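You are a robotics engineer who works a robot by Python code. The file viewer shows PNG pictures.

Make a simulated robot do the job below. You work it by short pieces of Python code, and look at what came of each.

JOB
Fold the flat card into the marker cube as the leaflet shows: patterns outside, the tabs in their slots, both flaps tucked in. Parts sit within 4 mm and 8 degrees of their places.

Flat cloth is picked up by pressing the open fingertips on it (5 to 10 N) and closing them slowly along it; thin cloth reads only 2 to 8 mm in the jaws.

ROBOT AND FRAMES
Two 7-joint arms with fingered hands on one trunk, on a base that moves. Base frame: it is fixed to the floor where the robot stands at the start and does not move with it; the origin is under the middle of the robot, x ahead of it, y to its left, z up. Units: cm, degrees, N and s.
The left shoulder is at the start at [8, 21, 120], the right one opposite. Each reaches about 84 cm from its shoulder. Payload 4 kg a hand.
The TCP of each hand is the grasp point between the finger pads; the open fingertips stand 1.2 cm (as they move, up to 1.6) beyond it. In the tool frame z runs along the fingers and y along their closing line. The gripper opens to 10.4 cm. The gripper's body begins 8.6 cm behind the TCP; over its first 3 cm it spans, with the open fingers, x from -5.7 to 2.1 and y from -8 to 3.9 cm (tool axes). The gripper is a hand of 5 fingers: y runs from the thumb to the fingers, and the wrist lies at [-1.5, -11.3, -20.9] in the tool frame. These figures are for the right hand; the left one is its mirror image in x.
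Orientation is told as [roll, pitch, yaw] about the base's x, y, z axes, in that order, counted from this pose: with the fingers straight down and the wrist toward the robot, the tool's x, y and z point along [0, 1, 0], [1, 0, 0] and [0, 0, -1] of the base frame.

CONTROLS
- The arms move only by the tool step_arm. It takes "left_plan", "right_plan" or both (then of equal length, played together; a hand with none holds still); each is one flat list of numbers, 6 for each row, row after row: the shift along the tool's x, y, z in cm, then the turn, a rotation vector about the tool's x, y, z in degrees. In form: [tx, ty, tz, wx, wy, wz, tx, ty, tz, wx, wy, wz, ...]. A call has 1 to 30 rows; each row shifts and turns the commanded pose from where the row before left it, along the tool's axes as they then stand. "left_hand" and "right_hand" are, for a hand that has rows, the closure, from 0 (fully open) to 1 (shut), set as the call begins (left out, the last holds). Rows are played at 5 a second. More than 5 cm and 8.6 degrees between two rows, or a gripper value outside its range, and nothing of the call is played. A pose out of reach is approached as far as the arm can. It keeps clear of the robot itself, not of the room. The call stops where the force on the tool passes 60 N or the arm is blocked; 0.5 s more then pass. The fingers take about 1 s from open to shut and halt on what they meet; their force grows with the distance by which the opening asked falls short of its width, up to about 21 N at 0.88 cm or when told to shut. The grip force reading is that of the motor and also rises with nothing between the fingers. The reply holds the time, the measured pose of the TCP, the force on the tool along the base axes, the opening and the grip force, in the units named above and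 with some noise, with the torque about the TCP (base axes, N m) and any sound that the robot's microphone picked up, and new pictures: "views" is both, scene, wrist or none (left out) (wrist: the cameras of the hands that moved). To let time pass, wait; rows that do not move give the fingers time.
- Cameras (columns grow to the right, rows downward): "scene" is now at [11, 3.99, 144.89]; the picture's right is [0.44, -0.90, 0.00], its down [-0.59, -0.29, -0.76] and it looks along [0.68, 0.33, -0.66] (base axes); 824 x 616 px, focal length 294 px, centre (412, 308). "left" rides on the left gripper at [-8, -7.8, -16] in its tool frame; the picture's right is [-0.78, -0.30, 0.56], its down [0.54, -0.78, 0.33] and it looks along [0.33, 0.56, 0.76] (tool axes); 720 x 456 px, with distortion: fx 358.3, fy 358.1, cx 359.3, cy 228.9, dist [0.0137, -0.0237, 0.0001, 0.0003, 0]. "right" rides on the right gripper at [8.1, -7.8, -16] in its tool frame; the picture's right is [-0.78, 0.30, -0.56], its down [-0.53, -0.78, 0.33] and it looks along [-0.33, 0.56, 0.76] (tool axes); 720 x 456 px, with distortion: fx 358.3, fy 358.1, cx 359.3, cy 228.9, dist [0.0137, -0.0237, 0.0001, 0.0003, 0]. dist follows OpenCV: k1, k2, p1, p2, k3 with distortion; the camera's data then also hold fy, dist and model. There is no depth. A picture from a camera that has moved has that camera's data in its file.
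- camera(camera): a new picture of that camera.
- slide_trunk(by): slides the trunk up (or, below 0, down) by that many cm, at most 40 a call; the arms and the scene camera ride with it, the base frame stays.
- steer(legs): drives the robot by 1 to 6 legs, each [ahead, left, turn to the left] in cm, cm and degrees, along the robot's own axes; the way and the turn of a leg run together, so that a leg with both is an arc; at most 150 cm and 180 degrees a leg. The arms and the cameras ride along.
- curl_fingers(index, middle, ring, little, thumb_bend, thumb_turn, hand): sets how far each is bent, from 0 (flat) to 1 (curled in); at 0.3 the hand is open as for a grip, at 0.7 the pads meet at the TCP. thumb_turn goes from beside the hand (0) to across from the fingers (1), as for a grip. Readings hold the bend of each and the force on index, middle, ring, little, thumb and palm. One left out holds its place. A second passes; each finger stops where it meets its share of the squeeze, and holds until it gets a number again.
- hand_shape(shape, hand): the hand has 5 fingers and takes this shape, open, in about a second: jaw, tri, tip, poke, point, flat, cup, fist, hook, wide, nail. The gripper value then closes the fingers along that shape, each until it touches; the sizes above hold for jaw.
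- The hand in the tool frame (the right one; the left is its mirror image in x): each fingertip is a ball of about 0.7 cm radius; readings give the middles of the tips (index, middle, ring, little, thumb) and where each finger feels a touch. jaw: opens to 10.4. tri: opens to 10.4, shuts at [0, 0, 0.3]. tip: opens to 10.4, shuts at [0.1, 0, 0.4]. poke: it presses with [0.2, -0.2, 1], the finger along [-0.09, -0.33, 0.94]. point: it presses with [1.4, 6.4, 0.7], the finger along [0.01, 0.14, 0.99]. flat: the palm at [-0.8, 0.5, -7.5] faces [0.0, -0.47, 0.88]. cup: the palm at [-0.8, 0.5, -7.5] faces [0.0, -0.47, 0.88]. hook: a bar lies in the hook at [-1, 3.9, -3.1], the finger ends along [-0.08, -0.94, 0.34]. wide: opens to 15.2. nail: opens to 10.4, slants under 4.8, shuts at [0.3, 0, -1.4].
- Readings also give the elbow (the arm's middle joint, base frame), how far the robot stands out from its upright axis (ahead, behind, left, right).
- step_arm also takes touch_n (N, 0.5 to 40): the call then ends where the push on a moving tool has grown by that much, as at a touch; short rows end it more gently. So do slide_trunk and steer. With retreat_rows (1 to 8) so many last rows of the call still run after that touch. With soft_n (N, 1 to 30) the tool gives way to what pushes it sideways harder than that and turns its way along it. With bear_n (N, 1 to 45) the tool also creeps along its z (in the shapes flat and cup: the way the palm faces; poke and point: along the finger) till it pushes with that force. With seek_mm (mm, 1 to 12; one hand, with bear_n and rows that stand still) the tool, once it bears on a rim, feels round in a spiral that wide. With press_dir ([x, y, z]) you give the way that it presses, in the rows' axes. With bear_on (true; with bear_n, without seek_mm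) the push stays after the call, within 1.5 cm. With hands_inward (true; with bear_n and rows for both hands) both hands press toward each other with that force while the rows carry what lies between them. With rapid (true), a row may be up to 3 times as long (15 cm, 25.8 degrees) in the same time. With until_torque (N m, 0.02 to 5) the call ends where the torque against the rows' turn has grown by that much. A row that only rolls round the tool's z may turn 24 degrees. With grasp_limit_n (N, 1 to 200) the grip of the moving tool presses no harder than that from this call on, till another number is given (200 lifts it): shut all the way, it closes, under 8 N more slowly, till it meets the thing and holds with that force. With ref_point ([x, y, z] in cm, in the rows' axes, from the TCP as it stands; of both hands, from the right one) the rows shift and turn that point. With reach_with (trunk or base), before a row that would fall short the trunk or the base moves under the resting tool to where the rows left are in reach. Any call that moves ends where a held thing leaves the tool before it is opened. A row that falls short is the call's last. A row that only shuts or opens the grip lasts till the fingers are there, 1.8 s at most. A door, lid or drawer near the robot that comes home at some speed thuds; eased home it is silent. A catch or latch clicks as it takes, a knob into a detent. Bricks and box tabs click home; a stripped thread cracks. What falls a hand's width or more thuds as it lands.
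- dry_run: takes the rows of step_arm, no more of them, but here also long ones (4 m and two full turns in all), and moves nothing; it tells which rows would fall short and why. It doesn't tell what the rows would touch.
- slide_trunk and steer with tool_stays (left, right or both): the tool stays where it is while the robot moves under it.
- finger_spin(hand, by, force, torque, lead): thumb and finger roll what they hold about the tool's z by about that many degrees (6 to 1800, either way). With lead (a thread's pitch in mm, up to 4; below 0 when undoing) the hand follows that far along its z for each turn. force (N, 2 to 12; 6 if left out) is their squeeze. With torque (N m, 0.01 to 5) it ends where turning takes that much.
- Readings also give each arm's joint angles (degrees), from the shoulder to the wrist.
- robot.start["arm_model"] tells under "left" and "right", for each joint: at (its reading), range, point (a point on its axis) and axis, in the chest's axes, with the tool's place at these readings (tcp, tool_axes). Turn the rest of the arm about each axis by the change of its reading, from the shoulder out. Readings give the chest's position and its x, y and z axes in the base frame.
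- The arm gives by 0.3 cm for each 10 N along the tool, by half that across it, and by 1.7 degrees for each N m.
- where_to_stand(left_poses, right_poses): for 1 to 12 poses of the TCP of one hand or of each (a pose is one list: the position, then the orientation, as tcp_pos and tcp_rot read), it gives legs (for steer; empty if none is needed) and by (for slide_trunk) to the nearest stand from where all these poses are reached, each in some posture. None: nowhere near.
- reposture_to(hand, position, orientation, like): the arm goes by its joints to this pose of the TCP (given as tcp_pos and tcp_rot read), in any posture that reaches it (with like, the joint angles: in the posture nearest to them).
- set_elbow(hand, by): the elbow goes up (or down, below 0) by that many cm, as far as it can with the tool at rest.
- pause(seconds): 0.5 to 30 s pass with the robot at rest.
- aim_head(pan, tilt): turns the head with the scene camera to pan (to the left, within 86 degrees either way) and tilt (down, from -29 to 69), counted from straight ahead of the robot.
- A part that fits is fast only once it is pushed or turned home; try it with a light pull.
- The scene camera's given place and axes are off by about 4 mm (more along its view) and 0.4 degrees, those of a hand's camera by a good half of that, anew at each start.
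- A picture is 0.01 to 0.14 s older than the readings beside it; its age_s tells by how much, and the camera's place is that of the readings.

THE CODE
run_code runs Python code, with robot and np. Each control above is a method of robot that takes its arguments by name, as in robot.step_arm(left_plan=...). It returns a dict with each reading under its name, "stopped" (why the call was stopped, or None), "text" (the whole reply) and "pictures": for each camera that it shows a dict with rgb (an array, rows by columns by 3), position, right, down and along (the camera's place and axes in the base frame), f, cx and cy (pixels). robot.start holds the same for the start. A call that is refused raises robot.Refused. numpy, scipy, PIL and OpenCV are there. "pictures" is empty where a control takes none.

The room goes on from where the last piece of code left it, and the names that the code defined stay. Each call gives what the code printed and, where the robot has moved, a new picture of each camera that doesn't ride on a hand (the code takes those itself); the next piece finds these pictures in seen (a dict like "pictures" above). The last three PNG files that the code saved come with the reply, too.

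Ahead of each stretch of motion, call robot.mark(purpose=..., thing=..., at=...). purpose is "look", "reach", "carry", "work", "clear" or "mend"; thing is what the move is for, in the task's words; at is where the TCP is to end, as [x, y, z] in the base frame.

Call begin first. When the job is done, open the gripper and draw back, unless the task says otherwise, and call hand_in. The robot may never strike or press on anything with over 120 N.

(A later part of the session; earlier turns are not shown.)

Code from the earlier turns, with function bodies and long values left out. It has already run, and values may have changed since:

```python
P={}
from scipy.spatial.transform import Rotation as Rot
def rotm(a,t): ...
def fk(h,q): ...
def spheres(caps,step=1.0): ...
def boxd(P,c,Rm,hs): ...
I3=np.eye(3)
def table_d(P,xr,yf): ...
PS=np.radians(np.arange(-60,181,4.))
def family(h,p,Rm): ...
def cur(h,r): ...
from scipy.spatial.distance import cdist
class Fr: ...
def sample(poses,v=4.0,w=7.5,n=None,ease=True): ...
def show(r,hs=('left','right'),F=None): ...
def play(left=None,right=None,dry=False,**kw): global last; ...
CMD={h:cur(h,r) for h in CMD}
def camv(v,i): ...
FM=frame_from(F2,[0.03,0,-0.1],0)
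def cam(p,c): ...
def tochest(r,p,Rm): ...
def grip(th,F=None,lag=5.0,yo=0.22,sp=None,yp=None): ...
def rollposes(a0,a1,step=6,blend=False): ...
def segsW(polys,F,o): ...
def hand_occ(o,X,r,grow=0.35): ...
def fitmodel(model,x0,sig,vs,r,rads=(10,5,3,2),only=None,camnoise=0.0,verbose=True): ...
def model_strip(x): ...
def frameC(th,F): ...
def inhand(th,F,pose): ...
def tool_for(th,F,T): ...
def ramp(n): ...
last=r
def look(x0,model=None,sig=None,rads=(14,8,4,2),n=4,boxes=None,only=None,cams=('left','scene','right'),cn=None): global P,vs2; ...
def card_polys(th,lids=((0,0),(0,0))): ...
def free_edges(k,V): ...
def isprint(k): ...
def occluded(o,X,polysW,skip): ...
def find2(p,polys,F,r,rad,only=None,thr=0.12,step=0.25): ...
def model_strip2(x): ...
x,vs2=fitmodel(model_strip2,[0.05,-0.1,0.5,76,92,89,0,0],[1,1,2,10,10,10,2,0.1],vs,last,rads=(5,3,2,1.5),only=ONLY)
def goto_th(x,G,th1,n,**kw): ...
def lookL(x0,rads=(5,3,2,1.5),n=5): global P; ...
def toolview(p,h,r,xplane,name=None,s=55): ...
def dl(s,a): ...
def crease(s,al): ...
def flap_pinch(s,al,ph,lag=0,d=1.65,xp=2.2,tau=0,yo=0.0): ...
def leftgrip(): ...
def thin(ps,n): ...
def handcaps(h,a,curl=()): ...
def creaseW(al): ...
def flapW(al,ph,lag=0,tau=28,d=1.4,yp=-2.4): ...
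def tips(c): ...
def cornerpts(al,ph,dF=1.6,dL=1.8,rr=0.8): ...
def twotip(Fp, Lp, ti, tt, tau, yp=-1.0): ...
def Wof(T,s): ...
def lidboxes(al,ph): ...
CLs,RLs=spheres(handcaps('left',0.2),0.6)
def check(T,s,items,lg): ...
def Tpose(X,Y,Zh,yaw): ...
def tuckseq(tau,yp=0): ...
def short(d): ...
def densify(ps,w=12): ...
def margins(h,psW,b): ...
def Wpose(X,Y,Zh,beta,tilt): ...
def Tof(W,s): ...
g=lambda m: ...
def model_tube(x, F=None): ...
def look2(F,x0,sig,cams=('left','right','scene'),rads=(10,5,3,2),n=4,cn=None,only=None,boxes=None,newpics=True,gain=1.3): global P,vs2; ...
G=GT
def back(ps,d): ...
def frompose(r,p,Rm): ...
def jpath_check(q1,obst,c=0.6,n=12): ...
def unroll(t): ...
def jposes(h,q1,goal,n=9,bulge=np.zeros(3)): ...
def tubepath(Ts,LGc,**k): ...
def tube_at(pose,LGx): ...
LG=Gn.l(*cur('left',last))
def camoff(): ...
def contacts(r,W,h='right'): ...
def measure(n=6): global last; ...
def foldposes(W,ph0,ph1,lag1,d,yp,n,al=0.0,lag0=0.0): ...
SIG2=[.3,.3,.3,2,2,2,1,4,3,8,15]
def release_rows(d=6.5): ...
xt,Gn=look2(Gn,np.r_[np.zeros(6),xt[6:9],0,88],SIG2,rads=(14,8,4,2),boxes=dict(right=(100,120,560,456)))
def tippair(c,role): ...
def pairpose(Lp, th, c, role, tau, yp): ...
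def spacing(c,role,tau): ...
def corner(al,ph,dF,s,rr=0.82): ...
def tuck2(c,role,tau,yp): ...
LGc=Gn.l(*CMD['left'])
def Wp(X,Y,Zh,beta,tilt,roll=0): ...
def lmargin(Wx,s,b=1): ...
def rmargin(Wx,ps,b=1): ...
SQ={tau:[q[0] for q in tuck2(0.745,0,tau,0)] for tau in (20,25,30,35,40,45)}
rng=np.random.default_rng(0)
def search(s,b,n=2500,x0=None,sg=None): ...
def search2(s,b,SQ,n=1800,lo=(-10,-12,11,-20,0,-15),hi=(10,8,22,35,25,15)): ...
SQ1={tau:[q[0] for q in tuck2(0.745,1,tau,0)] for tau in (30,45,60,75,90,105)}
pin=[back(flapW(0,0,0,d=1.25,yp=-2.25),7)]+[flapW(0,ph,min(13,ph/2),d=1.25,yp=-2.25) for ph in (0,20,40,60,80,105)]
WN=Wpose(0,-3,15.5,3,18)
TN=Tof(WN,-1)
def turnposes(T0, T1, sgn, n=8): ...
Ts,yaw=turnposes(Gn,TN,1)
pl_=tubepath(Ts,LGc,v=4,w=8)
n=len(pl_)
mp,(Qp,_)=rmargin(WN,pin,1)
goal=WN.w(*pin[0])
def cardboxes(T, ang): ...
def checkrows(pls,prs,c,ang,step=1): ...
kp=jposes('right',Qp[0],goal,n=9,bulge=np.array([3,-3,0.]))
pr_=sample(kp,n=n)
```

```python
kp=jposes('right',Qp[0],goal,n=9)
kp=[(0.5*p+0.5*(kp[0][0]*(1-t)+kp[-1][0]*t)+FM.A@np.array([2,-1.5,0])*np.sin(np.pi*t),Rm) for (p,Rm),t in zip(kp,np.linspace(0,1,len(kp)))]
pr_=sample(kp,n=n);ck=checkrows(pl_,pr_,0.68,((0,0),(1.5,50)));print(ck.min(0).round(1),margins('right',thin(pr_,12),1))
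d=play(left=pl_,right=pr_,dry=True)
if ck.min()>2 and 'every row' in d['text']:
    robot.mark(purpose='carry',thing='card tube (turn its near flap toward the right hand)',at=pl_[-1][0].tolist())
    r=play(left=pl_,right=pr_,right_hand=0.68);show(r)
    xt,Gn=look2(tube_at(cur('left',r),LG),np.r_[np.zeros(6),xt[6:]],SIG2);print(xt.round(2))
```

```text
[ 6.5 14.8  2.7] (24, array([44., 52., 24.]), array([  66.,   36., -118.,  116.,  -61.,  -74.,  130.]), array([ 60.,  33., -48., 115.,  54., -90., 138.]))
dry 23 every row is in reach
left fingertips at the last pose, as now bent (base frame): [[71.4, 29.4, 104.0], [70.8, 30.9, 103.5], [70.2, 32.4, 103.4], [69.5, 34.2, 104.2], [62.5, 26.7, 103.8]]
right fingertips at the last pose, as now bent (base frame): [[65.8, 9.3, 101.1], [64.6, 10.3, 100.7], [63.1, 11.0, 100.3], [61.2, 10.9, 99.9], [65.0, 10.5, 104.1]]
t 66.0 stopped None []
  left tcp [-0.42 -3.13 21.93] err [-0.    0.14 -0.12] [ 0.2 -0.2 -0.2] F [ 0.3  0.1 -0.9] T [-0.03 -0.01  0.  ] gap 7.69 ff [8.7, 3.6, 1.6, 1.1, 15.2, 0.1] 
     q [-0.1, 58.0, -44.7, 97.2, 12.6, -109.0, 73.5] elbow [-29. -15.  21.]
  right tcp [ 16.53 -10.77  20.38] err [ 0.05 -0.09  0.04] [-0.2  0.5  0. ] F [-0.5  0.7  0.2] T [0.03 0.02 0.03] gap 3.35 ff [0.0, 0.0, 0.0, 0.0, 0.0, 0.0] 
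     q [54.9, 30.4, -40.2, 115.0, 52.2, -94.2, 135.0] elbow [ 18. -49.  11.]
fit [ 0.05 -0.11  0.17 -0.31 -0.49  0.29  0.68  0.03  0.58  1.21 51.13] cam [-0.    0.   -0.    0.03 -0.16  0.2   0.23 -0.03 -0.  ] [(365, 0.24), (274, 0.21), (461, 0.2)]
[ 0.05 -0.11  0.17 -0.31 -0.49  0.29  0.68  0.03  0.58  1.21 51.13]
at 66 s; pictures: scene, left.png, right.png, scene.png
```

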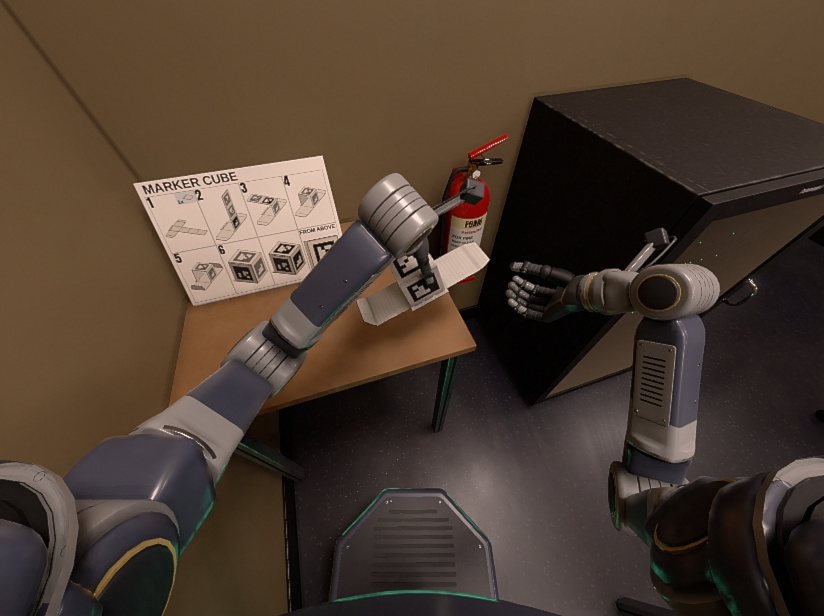

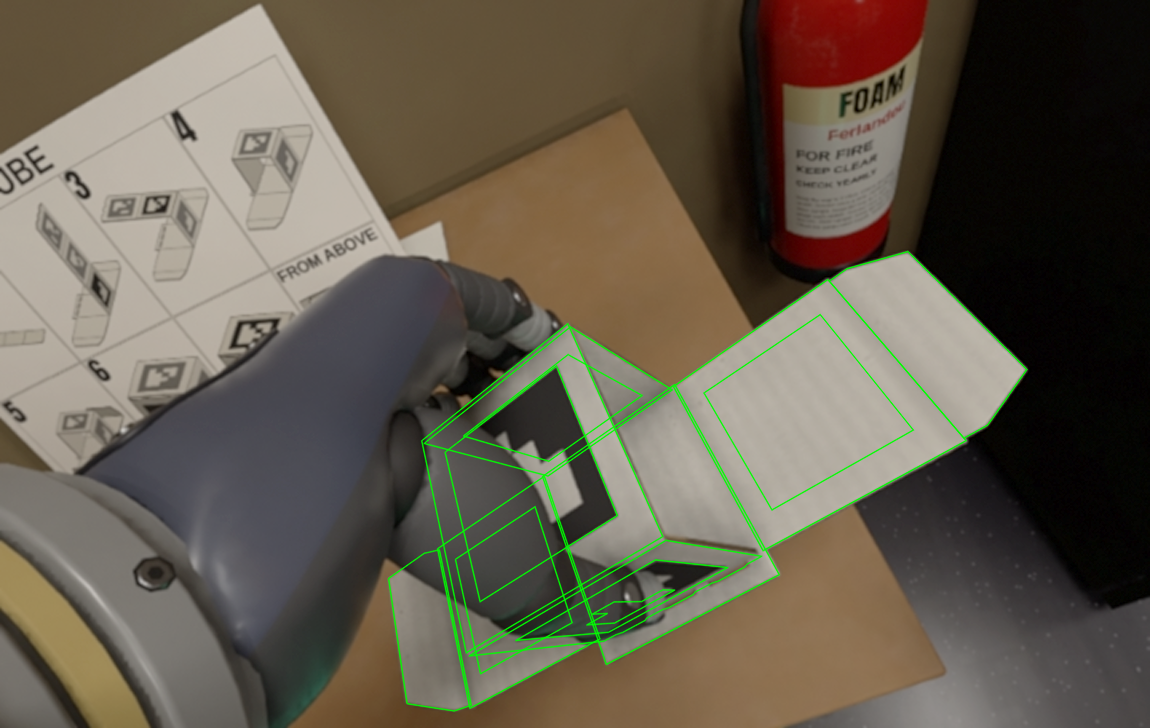

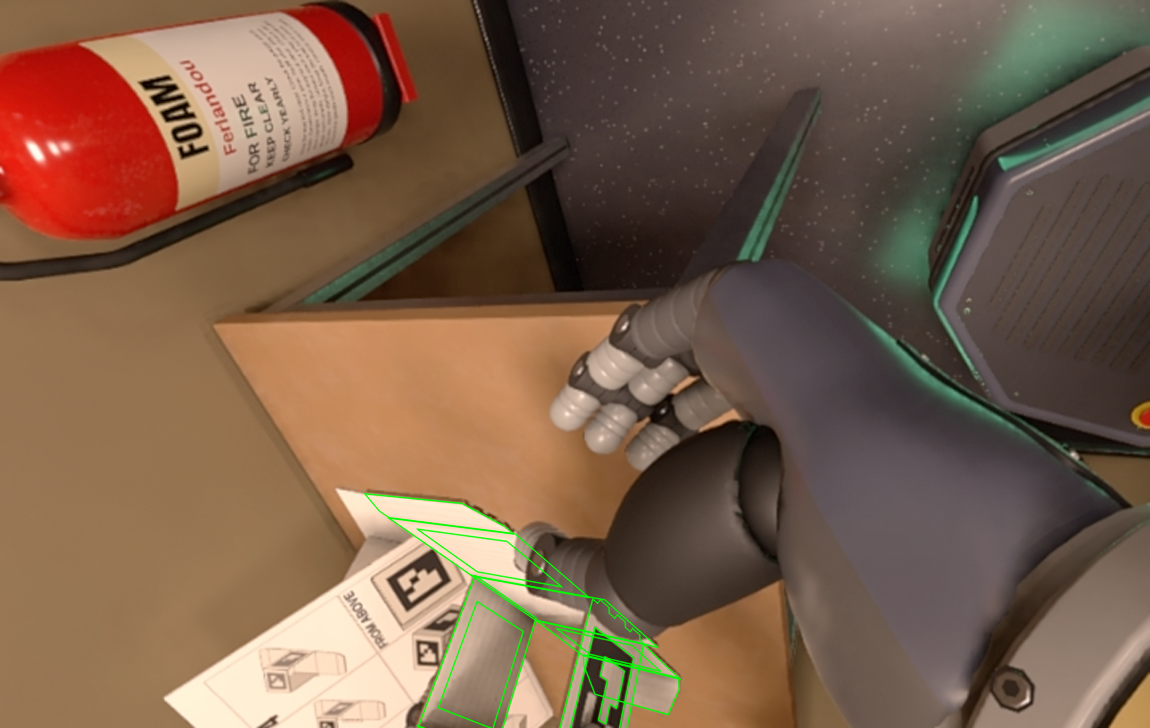

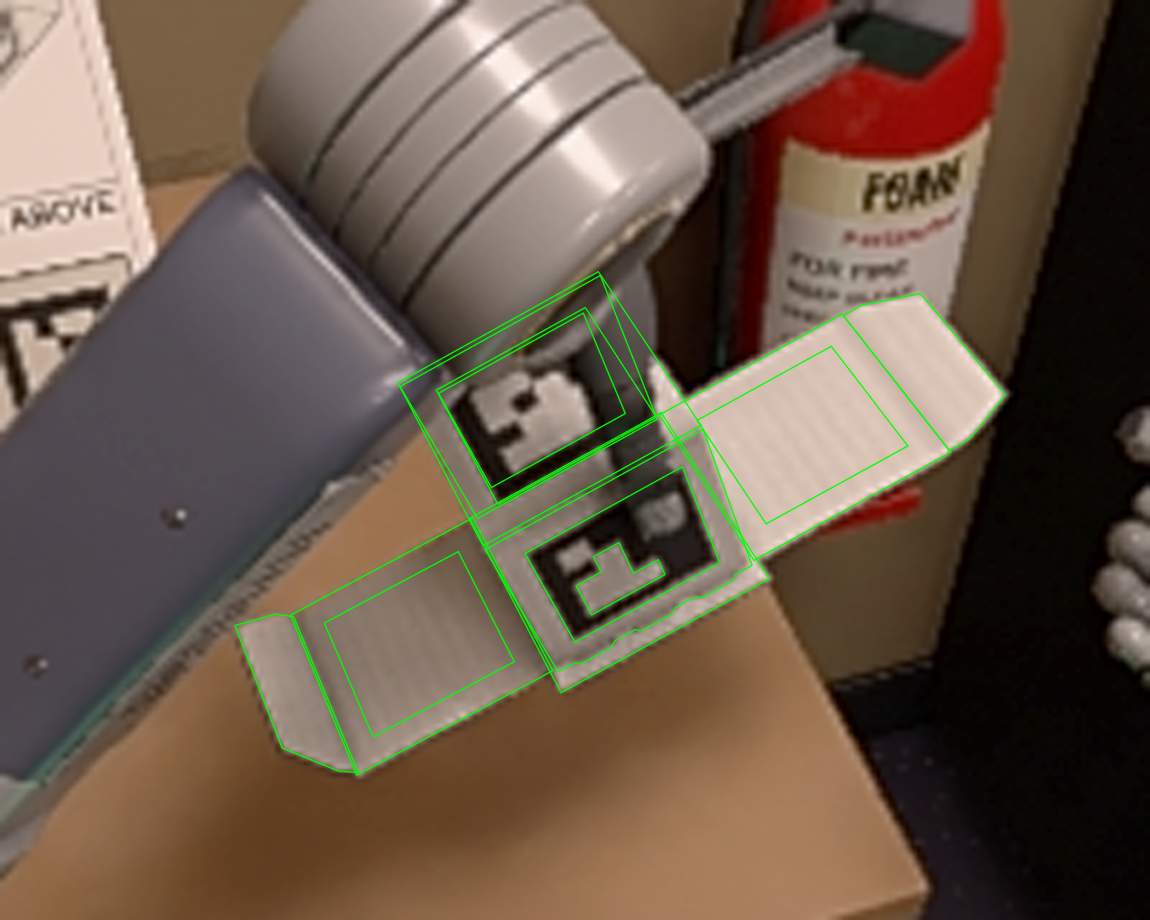

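```python
W=Wof(Gn,-1)
for c,v in zip(('left','right','scene'),vs2):
    print(c,((np.array(v['position'])-np.array(cam(P[c],c)['position']))@W.A).round(2))
print(r.keys())
```

```text
left [-0. -0. -0.]
right [ 0.22 -0.03  0.14]
scene [ 0.1   0.2  -0.04]
dict_keys(['stopped', 'text', 't', 'left_tcp_pos', 'left_tcp_rot', 'left_force', 'left_ft_torque', 'left_finger_gap', 'left_gripper_force', 'left_shape', 'left_bend', 'left_finger forces', 'left_fingertips', 'left_touch', 'left_joint angles', 'left_elbow', 'right_tcp_pos', 'right_tcp_rot', 'right_force', 'right_ft_torque', 'right_finger_gap', 'right_gripper_force', 'right_shape', 'right_bend', 'right_finger forces', 'right_fingertips', 'right_joint angles', 'right_elbow', "left joints allow a turn about the tool's z of", "right joints allow a turn about the tool's z of", 'trunk travel left (down, up)', 'robot x, y, heading', 'stands out', 'chest position', 'chest axes', 'head pan, tilt', 'pictures'])
at 66 s; pictures: none, as the robot has not moved
```

```python
W0=Wof(Gn,-1);W=Fr(W0.O-camoff(),W0.A)
g=W.w(*flapW(0,0.5,0,d=1.25,yp=-2.25))
robot.mark(purpose='reach',thing='near flap',at=g[0].tolist())
r=play(right=sample([CMD['right'],g],v=1.8),right_hand=0.68);show(r,('right',))
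print(W.l(*cur('right',r))[0].round(2),W.l(g[0]).round(2))
if not r['stopped']:
    r=play(right=[CMD['right']]*7,right_hand=1.0,grasp_limit_n=18);show(r);print(contacts(r,W))
    xt,Gn=look2(Gn,np.r_[np.zeros(6),xt[6:]],SIG2)
```

```text
t 67.7 stopped None []
  right tcp [12.96 -4.69 19.51] err [ 0.2  -0.15  0.15] [-0.3  0.5  0.2] F [-0.8 -0.3  1.4] T [-0.02 -0.02 -0.01] gap 3.35 ff [0.0, 0.0, 0.0, 0.0, 0.0, 0.0] 
     q [43.8, 34.4, -44.1, 108.2, 45.2, -85.4, 142.4] elbow [ 19. -46.  12.]
[13.4  -2.68 -0.21] [13.17 -2.51 -0.29]
t 71.0 stopped None []
  left tcp [-0.43 -3.12 21.88] err [-0.01  0.15 -0.17] [ 0.3 -0.1 -0.1] F [-1.3 -0.2 -0.4] T [-0.07 -0.03 -0.04] gap 7.65 ff [8.0, 3.7, 2.0, 1.3, 15.3, 0.1] 
     q [0.0, 57.9, -44.8, 97.1, 12.7, -109.0, 73.5] elbow [-29. -15.  21.]
  right tcp [12.85 -4.65 19.28] err [ 0.1  -0.11 -0.08] [-0.2  0.4  0.1] F [ 0.3 -0.3  0.4] T [ 0.05 -0.05 -0.04] gap 0.0 ff [11.8, 3.5, 2.5, 0.0, 17.3, 0.1] 
     q [43.8, 34.2, -44.2, 108.2, 45.0, -85.2, 142.3] elbow [ 19. -46.  13.]
[[13.29, -2.11, -0.24], [12.17, -2.85, -0.18], [10.88, -3.86, -0.09], None, [13.04, -2.39, 0.0]]
fit [-0.09  0.05 -0.14  0.07  0.18 -0.91  0.64  1.08 -4.75  1.01 50.65] cam [-0.    0.    0.    0.04 -0.17  0.08  0.07 -0.13 -0.02] [(362, 0.26), (247, 0.2), (446, 0.19)]
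at 71 s; pictures: scene, left.png, right.png, scene.png
```

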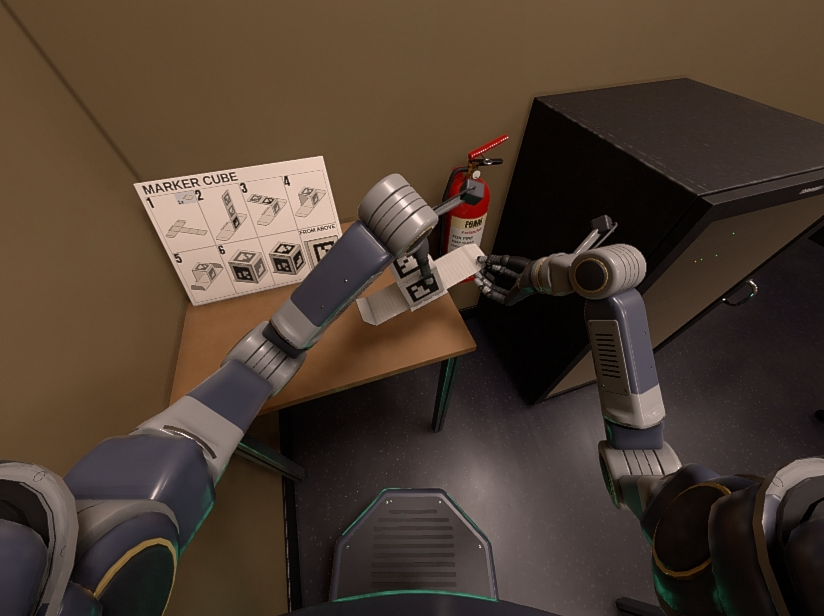

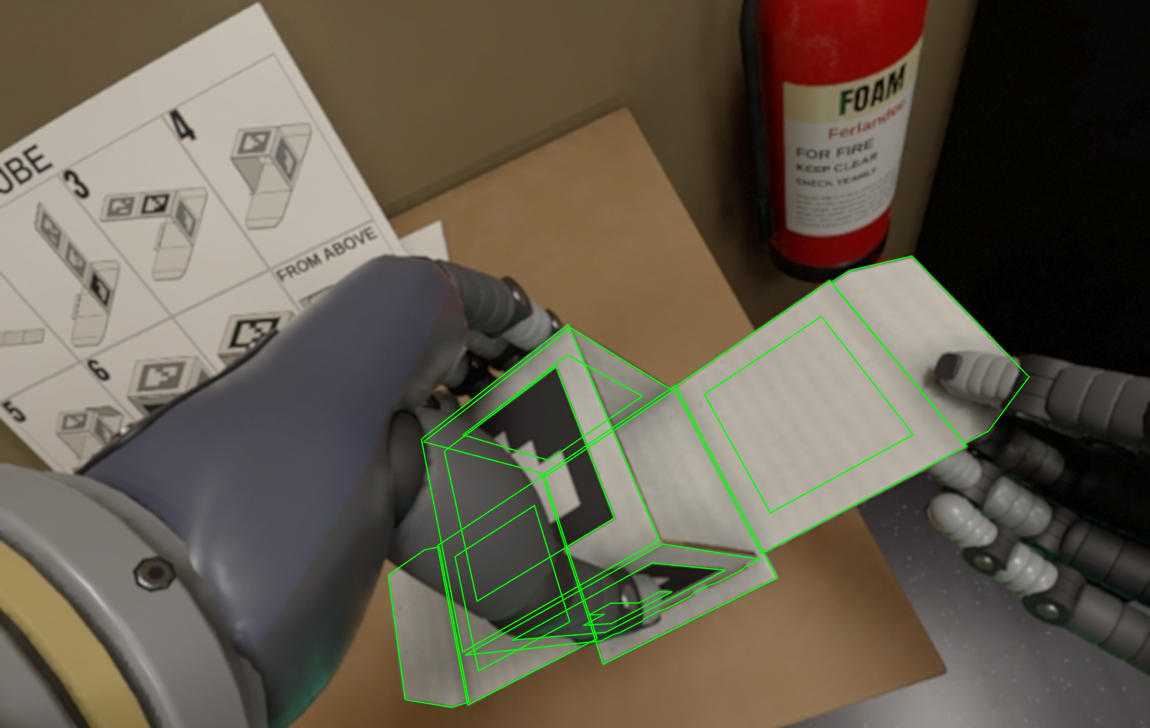

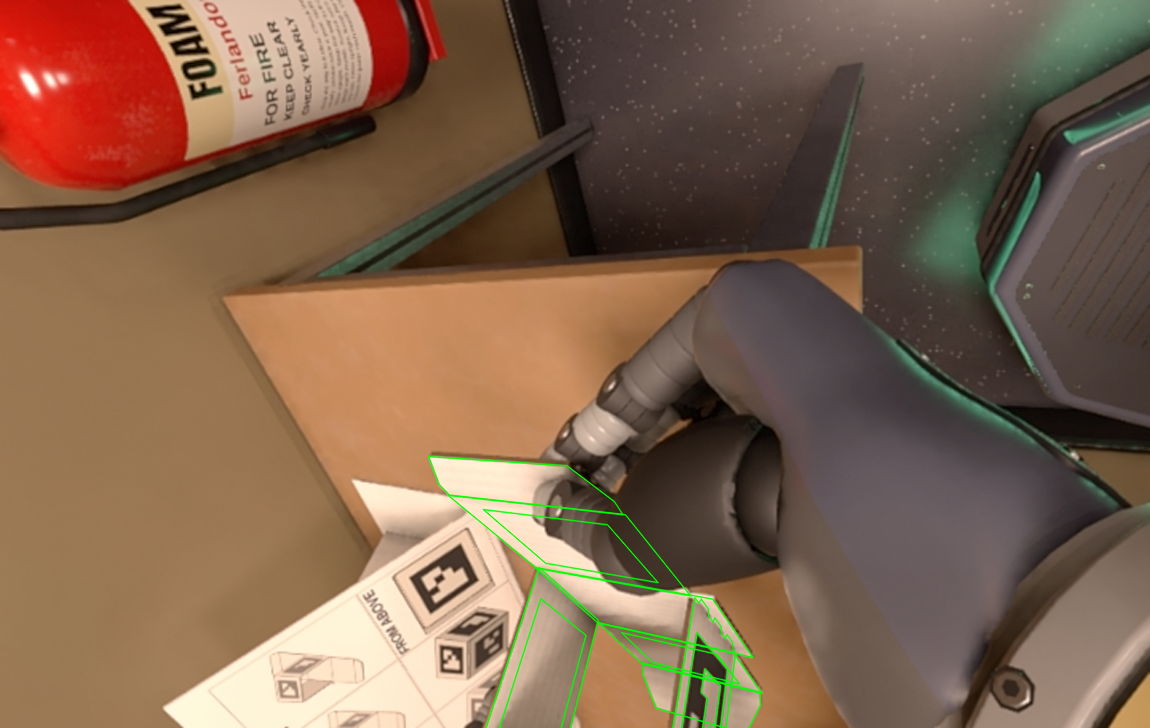

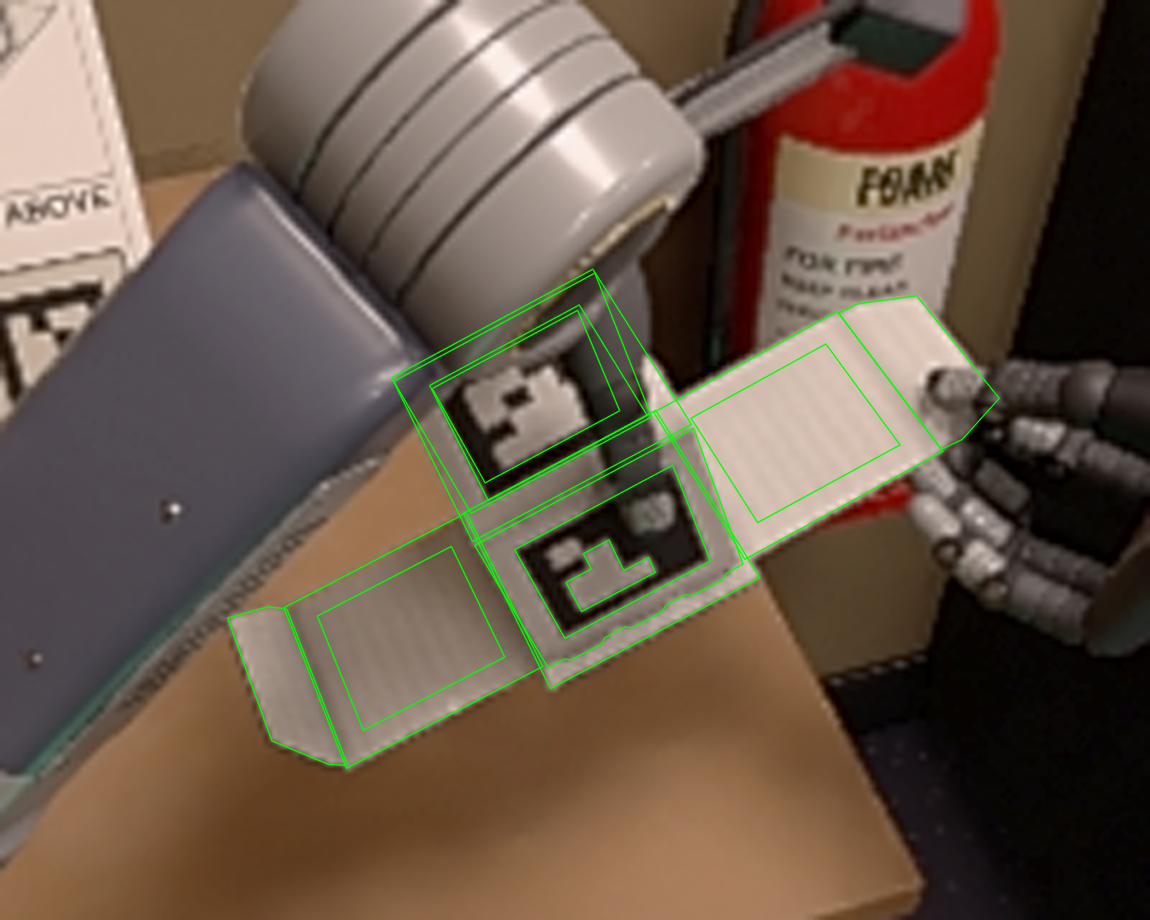

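```python
ps=foldposes(W,0.5,106,13,1.3,-2.25,22)
d=play(right=ps,dry=True)
if 'every row' in d['text']:
    robot.mark(purpose='work',thing='near flap (fold up)',at=ps[-1][0].tolist())
    r=play(right=ps);show(r);print(contacts(r,W))
    x0=np.r_[np.zeros(6),xt[6:]];x0[7]=1;x0[8]=101
    xt,Gn=look2(Gn,x0,[0.3,0.3,0.3,2,2,2,1,6,15,3,5])
```

```text
start offset [-0.05  0.   -0.  ] [ 0.  0. -0.]
dry 22 every row is in reach
right fingertips at the last pose, as now bent (base frame): [[69.4, 17.2, 103.1], [69.1, 16.2, 102.2], [68.4, 15.0, 101.3], [66.9, 13.7, 100.7], [68.9, 17.7, 102.0]]
t 75.9 stopped None []
  left tcp [-0.35 -3.19 21.97] err [ 0.07  0.08 -0.08] [ 0.2 -0.3 -0.2] F [ 1.9  0.1 -0.9] T [-0.03 -0.12 -0.01] gap 7.6 ff [8.6, 3.6, 1.9, 1.2, 15.9, 0.0] 
     q [-0.1, 57.9, -44.7, 97.2, 12.7, -108.9, 73.6] elbow [-29. -15.  21.]
  right tcp [10.61 -4.74 20.61] err [-0.11 -0.06  0.02] [ 0.1  0.4 -0.1] F [-1.6  0.8  0.1] T [0.01 0.04 0.02] gap 0.0 ff [12.9, 3.4, 0.0, 0.0, 17.6, 0.0] 
     q [35.9, 50.0, -108.1, 104.0, -53.5, -99.1, 130.7] elbow [ 24. -40.  19.]
[[11.26, -2.04, 1.78], [11.92, -2.77, 0.5], None, None, [11.22, -2.39, 1.21]]
fit [ -0.02  -0.11  -0.02  -1.94   0.03   1.14   0.7   -0.79 115.29   0.51  50.33] cam [-0.    0.   -0.    0.2  -0.34  0.15 -0.09 -0.09  0.24] [(350, 0.23), (109, 0.35), (381, 0.18)]
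at 76 s; pictures: scene, left.png, right.png, scene.png
```

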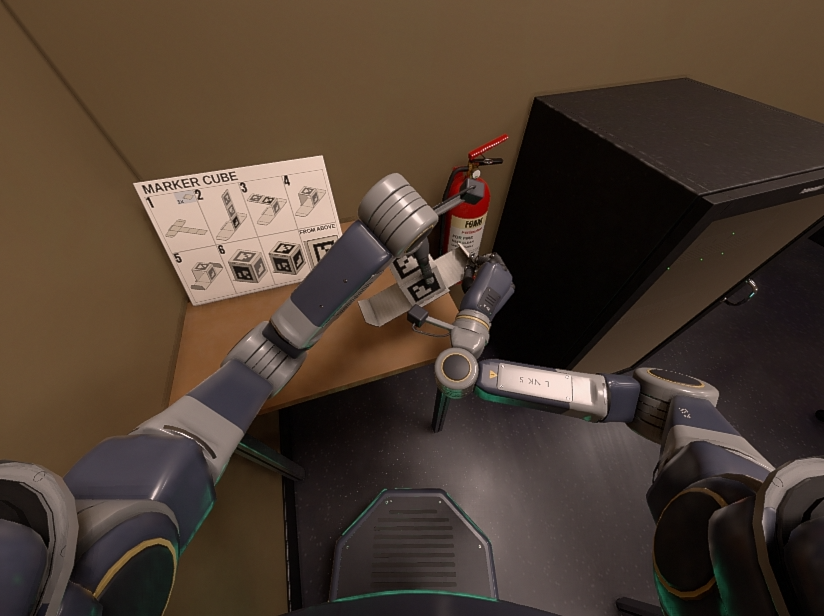

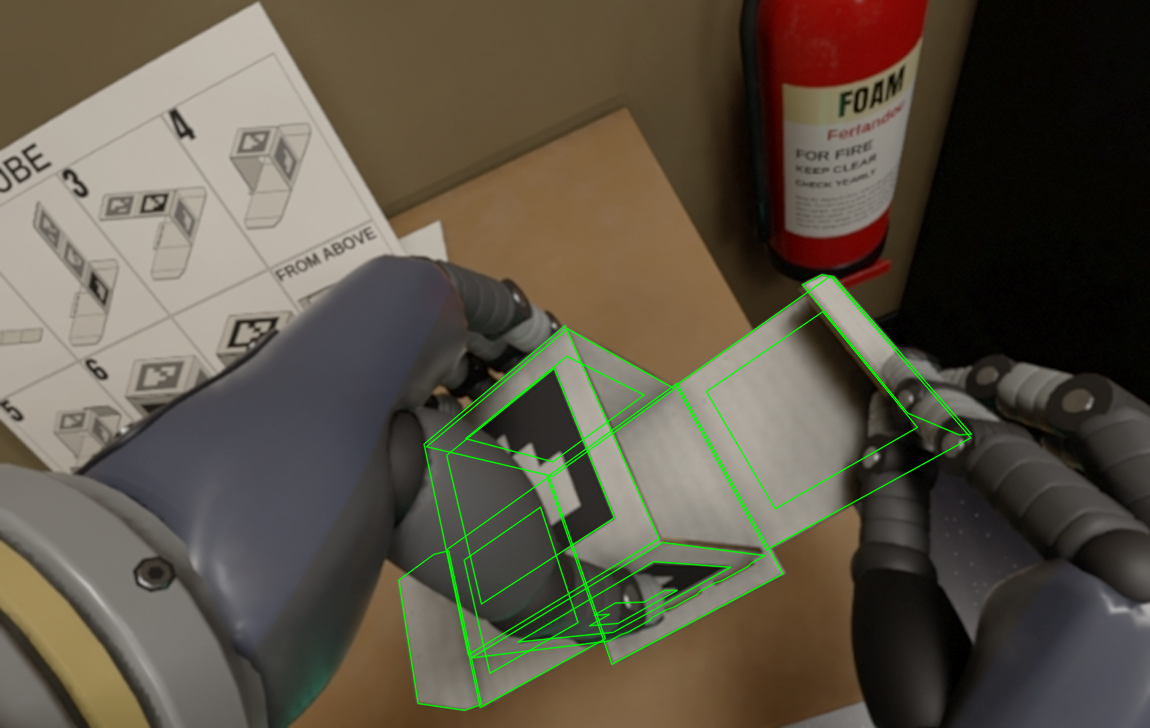

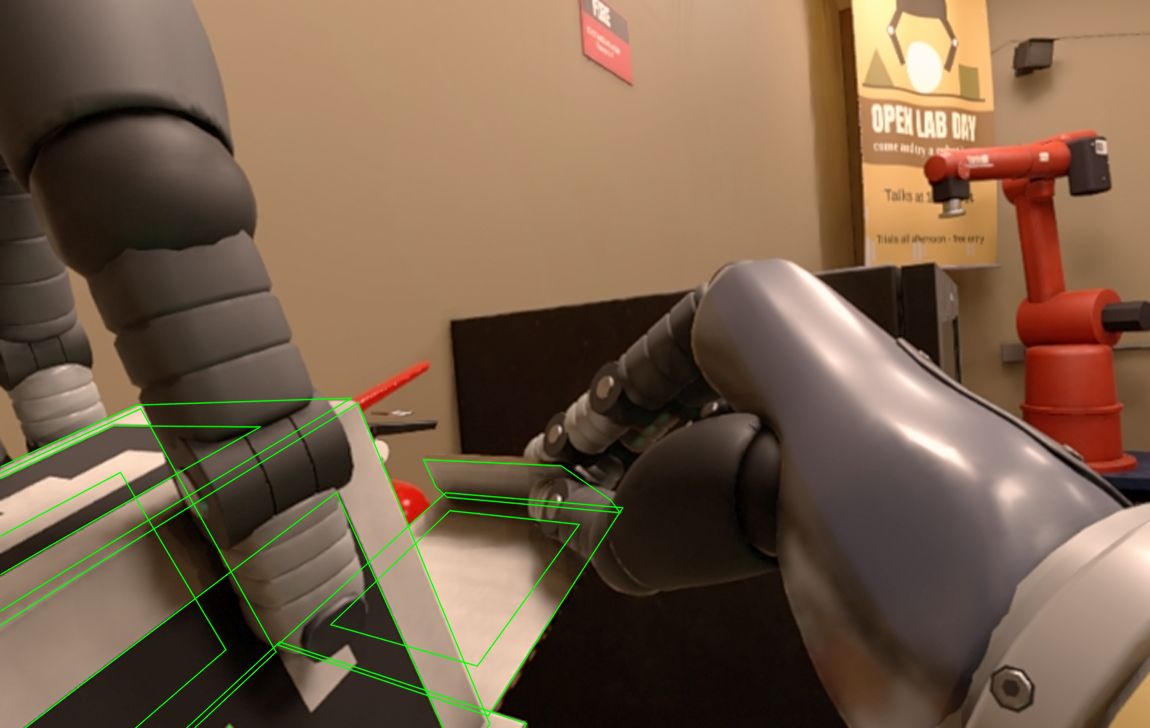

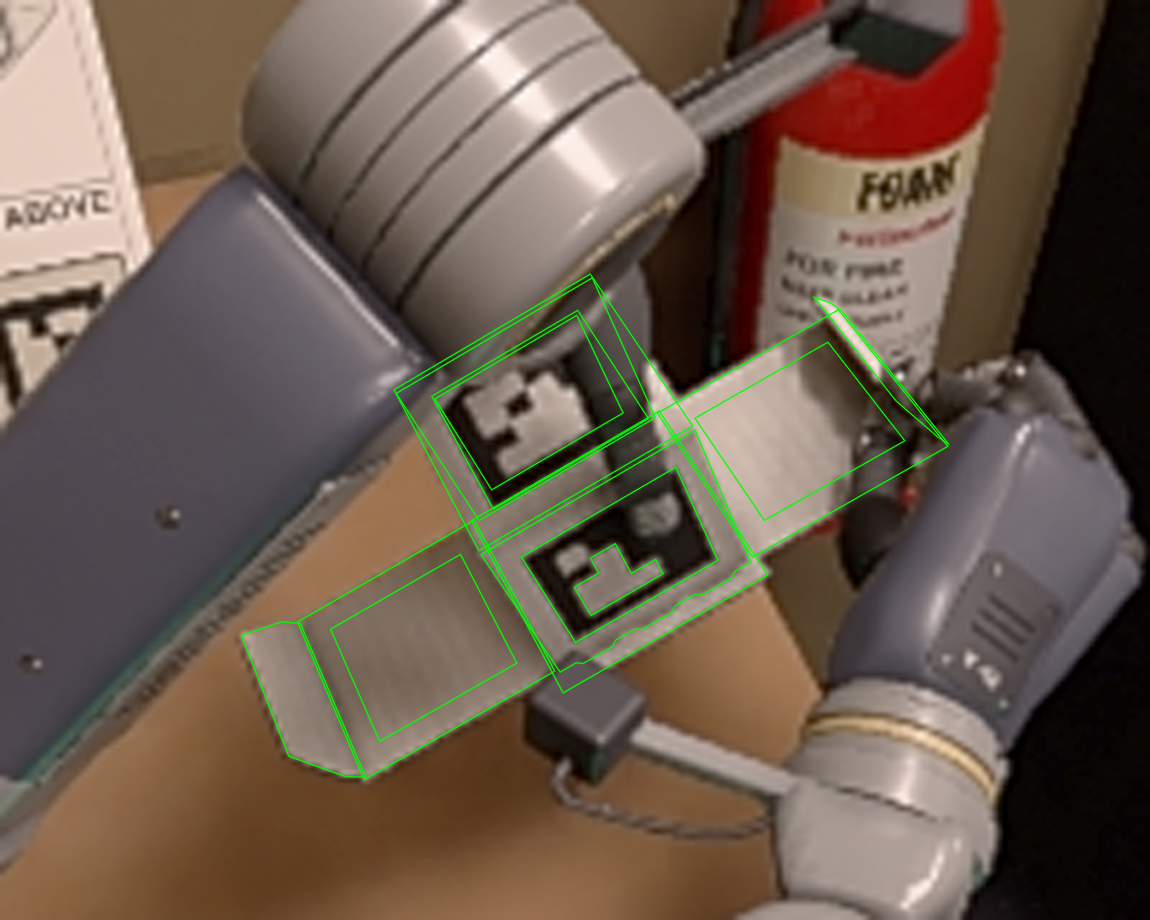

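```python
ps=release_rows(7.0)
robot.mark(purpose='clear',thing='near flap',at=ps[-1][0].tolist())
r=play(right=ps,right_hand=0.83);show(r)
x0=np.r_[np.zeros(6),xt[6:]];x0[7]=1;x0[8]=62
xt,Gn=look2(Gn,x0,[0.3,0.3,0.3,2,2,2,1,6,15,3,5])
```

```text
t 78.1 stopped None []
  left tcp [-0.39 -3.19 21.96] err [ 0.03  0.08 -0.09] [ 0.1  0.  -0.3] F [0.  0.1 0.2] T [ 0.01 -0.04  0.05] gap 7.52 ff [8.6, 3.9, 2.2, 1.8, 16.5, 0.1] 
     q [0.0, 57.8, -44.8, 97.1, 12.6, -108.9, 73.5] elbow [-29. -15.  21.]
  right tcp [  8.53 -11.14  23.4 ] err [-0.03 -0.1   0.02] [-0.   0.3 -0. ] F [0.2 0.3 0.9] T [ 0.    0.   -0.01] gap 1.97 ff [0.1, 0.1, 0.0, 0.0, 0.1, 0.0] 
     q [45.1, 38.3, -112.7, 117.3, -67.1, -98.9, 117.5] elbow [ 22. -45.  15.]
fit [-0.01  0.19 -0.06  0.75 -0.02 -1.52  0.64  0.95 53.78  0.86 50.81] cam [-0.    0.    0.    0.18 -0.38 -0.01  0.01 -0.07 -0.01] [(374, 0.24), (171, 0.27), (445, 0.23)]
at 78 s; pictures: scene, left.png, right.png, scene.png
```

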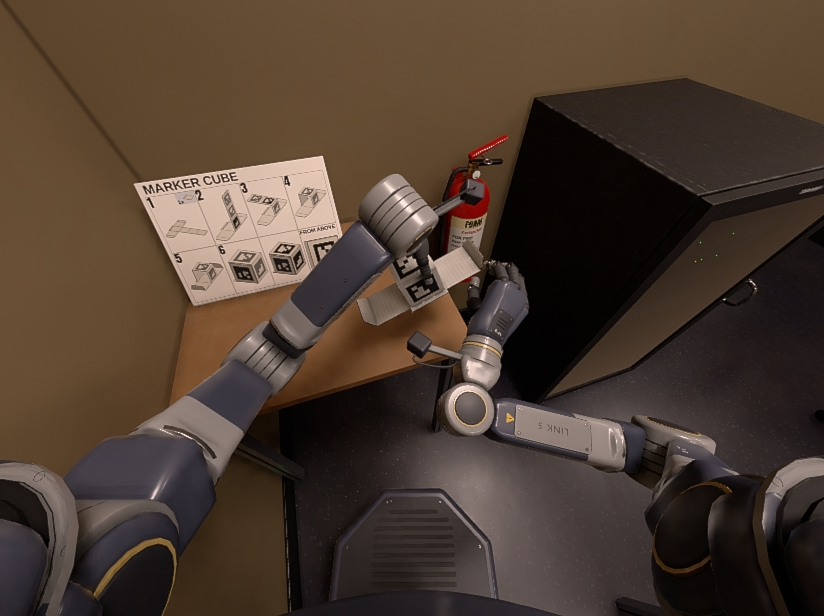

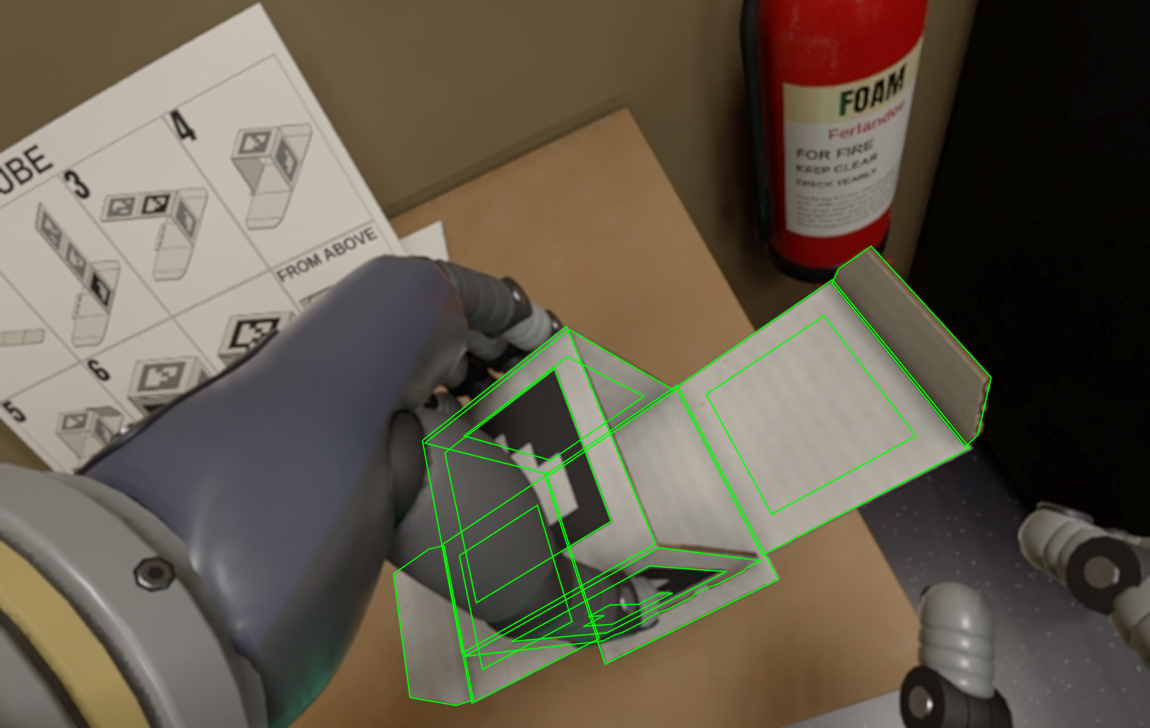

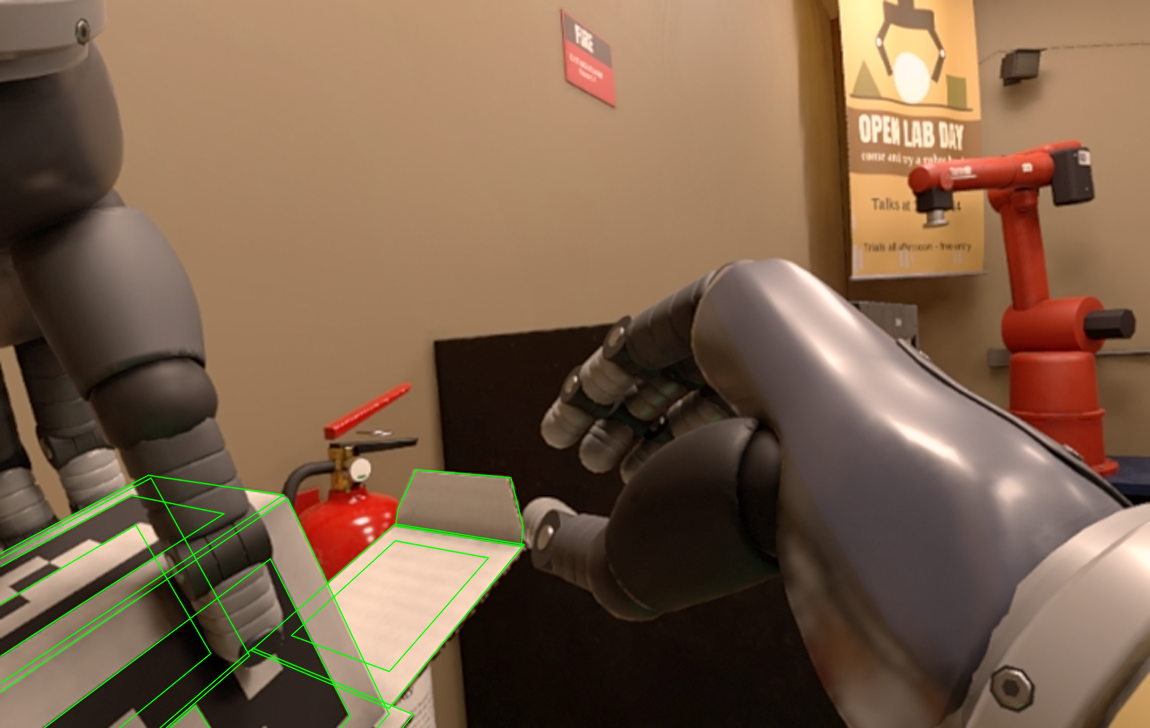

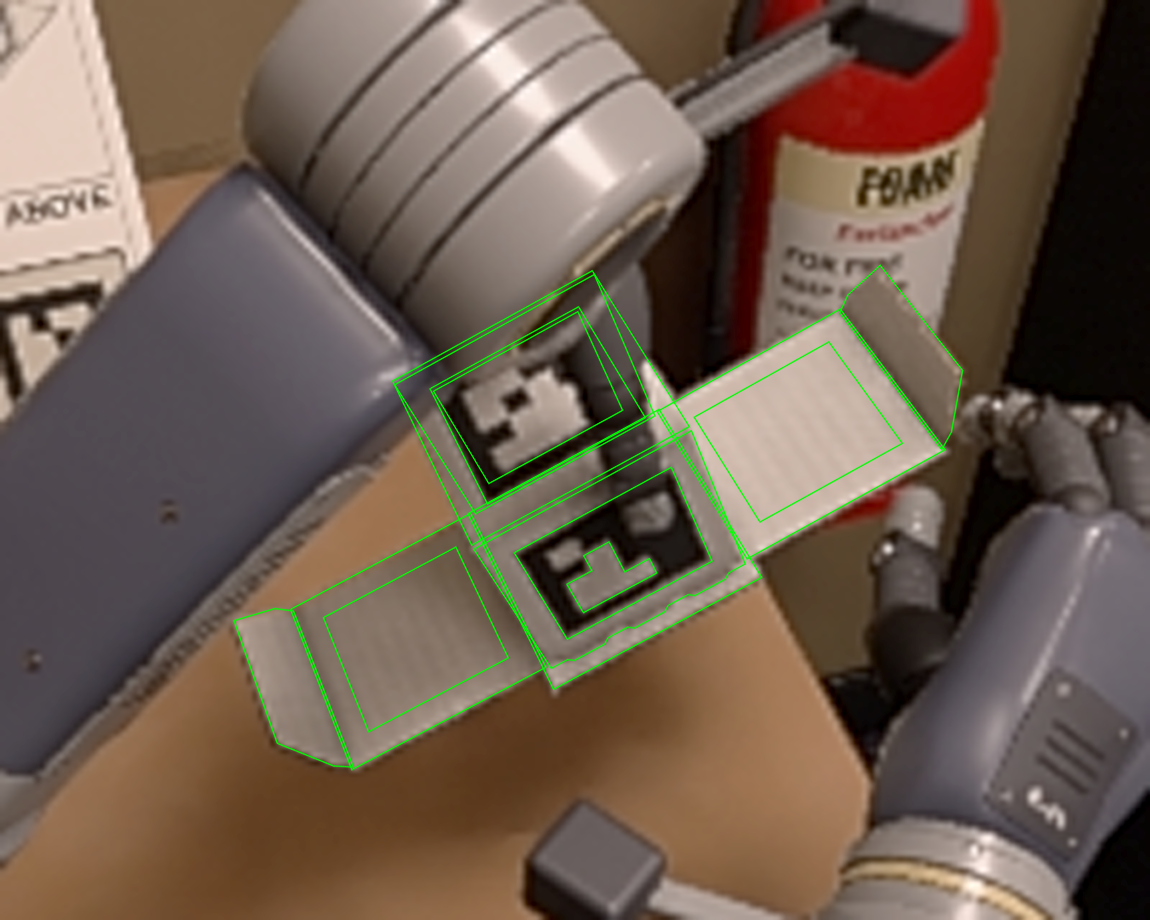

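```python
W0=Wof(Gn,-1);LGc=Gn.l(*CMD['left'])
TAU=25;CT=0.745
sq=tuck2(CT,0,TAU,0)
mt,(Qt,pa)=rmargin(W0,[q[0] for q in sq],0);print(mt,Qt.round(),np.degrees(PS[pa]).round())
print(check(Gn,-1,sq,LGc).round(1).T)
def jpath2(q0,q1,c,T,ang,n=15,verbose=False):
    C,Rr=spheres(handcaps('right',c),0.8);pl,Rl=cur('left',last);WL=CLs@Rl.T+pl;out=[]
    for t in np.linspace(0,1,n):
        tt_,Rm,pts,_=fk('right',q0+(q1-q0)*t);p,Rm=frompose(last,tt_,Rm);Pw=C@Rm.T+p
        el=frompose(last,pts[3],I3)[0];wr=frompose(last,pts[5],I3)[0];fa=np.linspace(el,wr,8)
        out.append(np.r_[FM.l(p),(cdist(Pw,WL)-Rr[:,None]-RLs[None]).min(),(table_d(FM.l(Pw),11.2,-12.3)-Rr).min(),min((boxd(F_.l(Pw),*b)-Rr).min() for F_,b in cardboxes(T,ang)),(table_d(FM.l(fa),11.2,-12.3)-6).min(),FM.l(el)])
    return np.array(out)
q0=np.array(last['right_joint angles'])
for off in [(0,0,0),(1,-4,-0.5),(2,-6,-1),(3,-8,0)]:
    p,Rm=sq[0][0];pw=W0.w(p+np.array(off),Rm);Q,El=family('right',*tochest(last,*pw))
    for sw in (32,44,56,68):
        j=np.abs(np.degrees(PS)-sw).argmin();o=jpath2(q0,Q[0,j],0.83,Gn,((1,54),(1,51)))
        print(off,sw,Q[0,j].round(),'min left,table,card,forearm',o[:,3:7].min(0).round(1),'len',np.linalg.norm(np.diff(o[:,:3],axis=0),axis=1).sum().round(),'zmin',o[:,2].min().round(1))
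```

```text
41.986882048501656 [[ 47.  28. -98.  74.  76.  71.  35.]
 [ 50.  28. -97.  74.  67.  68.  33.]
 [ 56.  30. -94.  76.  45.  60.  31.]
 [ 60.  29. -86.  79.  17.  51.  35.]
 [ 60.  29. -78.  83.  -9.  47.  42.]
 [ 60.  30. -77.  86. -20.  45.  45.]
 [ 60.  31. -76.  87. -26.  44.  47.]
 [ 59.  32. -74.  90. -37.  43.  51.]
 [ 59.  30. -79.  90. -22.  40.  44.]] [44. 44. 44. 40. 36. 36. 36. 36. 36.]
[[ 9.9  9.6  8.6  7.4  6.2  4.9  4.   2.4  1.9]
 [ 4.4  4.5  5.3  8.4 11.9 13.6 14.5 16.4 14.1]
 [ 4.2  4.3  4.4  4.3  3.5  2.4  1.5  0.2  0.2]
 [ 1.6  0.7  0.8  0.8  0.9  0.9  0.9  0.9  0.6]
 [ 2.3  1.3  1.   0.8  0.8  0.7  0.7  0.7  1.8]]
(0, 0, 0) 32 [ 47.  21. -88.  73.  66.  65.  37.] min left,table,card,forearm [ 1.2  3.5 -4.2  4. ] len 68.0 zmin 4.9
(0, 0, 0) 44 [ 46.  28. -97.  73.  76.  72.  35.] min left,table,card,forearm [ 1.6  2.4 -3.8  4. ] len 73.0 zmin 3.9
(0, 0, 0) 56 [  43.   35. -105.   73.   86.   79.   34.] min left,table,card,forearm [ 1.4  1.6 -4.3  4. ] len 78.0 zmin 3.0
(0, 0, 0) 68 [  40.   42. -111.   73.   96.   86.   34.] min left,table,card,forearm [ 1.5  0.9 -4.4  4. ] len 83.0 zmin 2.2
(1, -4, -0.5) 32 [  69.   20. -108.   80.   63.   64.   39.] min left,table,card,forearm [ 2.4  2.1 -3.6  7.7] len 67.0 zmin 3.6
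(1, -4, -0.5) 44 [  63.   27. -111.   80.   73.   71.   36.] min left,table,card,forearm [ 1.8  1.9 -3.4  7.7] len 72.0 zmin 3.5
(1, -4, -0.5) 56 [  57.   34. -116.   80.   83.   79.   34.] min left,table,card,forearm [ 1.3  1.6 -3.7  7.6] len 77.0 zmin 3.1
(1, -4, -0.5) 68 [  51.   41. -120.   80.   92.   87.   34.] min left,table,card,forearm [ 0.8  1.2 -3.3  7.6] len 82.0 zmin 2.6
(2, -6, -1) 32 [  81.   21. -117.   83.   60.   63.   41.] min left,table,card,forearm [ 3.2  1.4 -2.5  9.5] len 66.0 zmin 2.9
(2, -6, -1) 44 [  72.   28. -118.   83.   71.   70.   38.] min left,table,card,forearm [ 2.1  1.5 -2.5  9.5] len 71.0 zmin 3.1
(2, -6, -1) 56 [  65.   35. -121.   83.   80.   78.   36.] min left,table,card,forearm [ 1.2  1.4 -2.2  9.5] len 76.0 zmin 2.9
(2, -6, -1) 68 [  58.   41. -124.   83.   90.   86.   35.] min left,table,card,forearm [ 0.7  1.2 -2.2  9.5] len 81.0 zmin 2.6
(3, -8, 0) 32 [-87. -22.  54.  88.  59.  61.  41.] min left,table,card,forearm [-1.6  9.1 -3.  11.7] len 78.0 zmin 16.6
(3, -8, 0) 44 [  82.   29. -125.   88.   70.   69.   37.] min left,table,card,forearm [ 1.   1.9 -1.5 11.7] len 70.0 zmin 3.4
(3, -8, 0) 56 [  73.   36. -126.   88.   79.   77.   35.] min left,table,card,forearm [-0.1  2.  -1.  11.7] len 75.0 zmin 3.4
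(3, -8, 0) 68 [  65.   43. -128.   88.   88.   85.   34.] min left,table,card,forearm [-0.5  1.9 -0.8 11.7] len 80.0 zmin 3.2
at 78 s; pictures: none, as the robot has not moved
```

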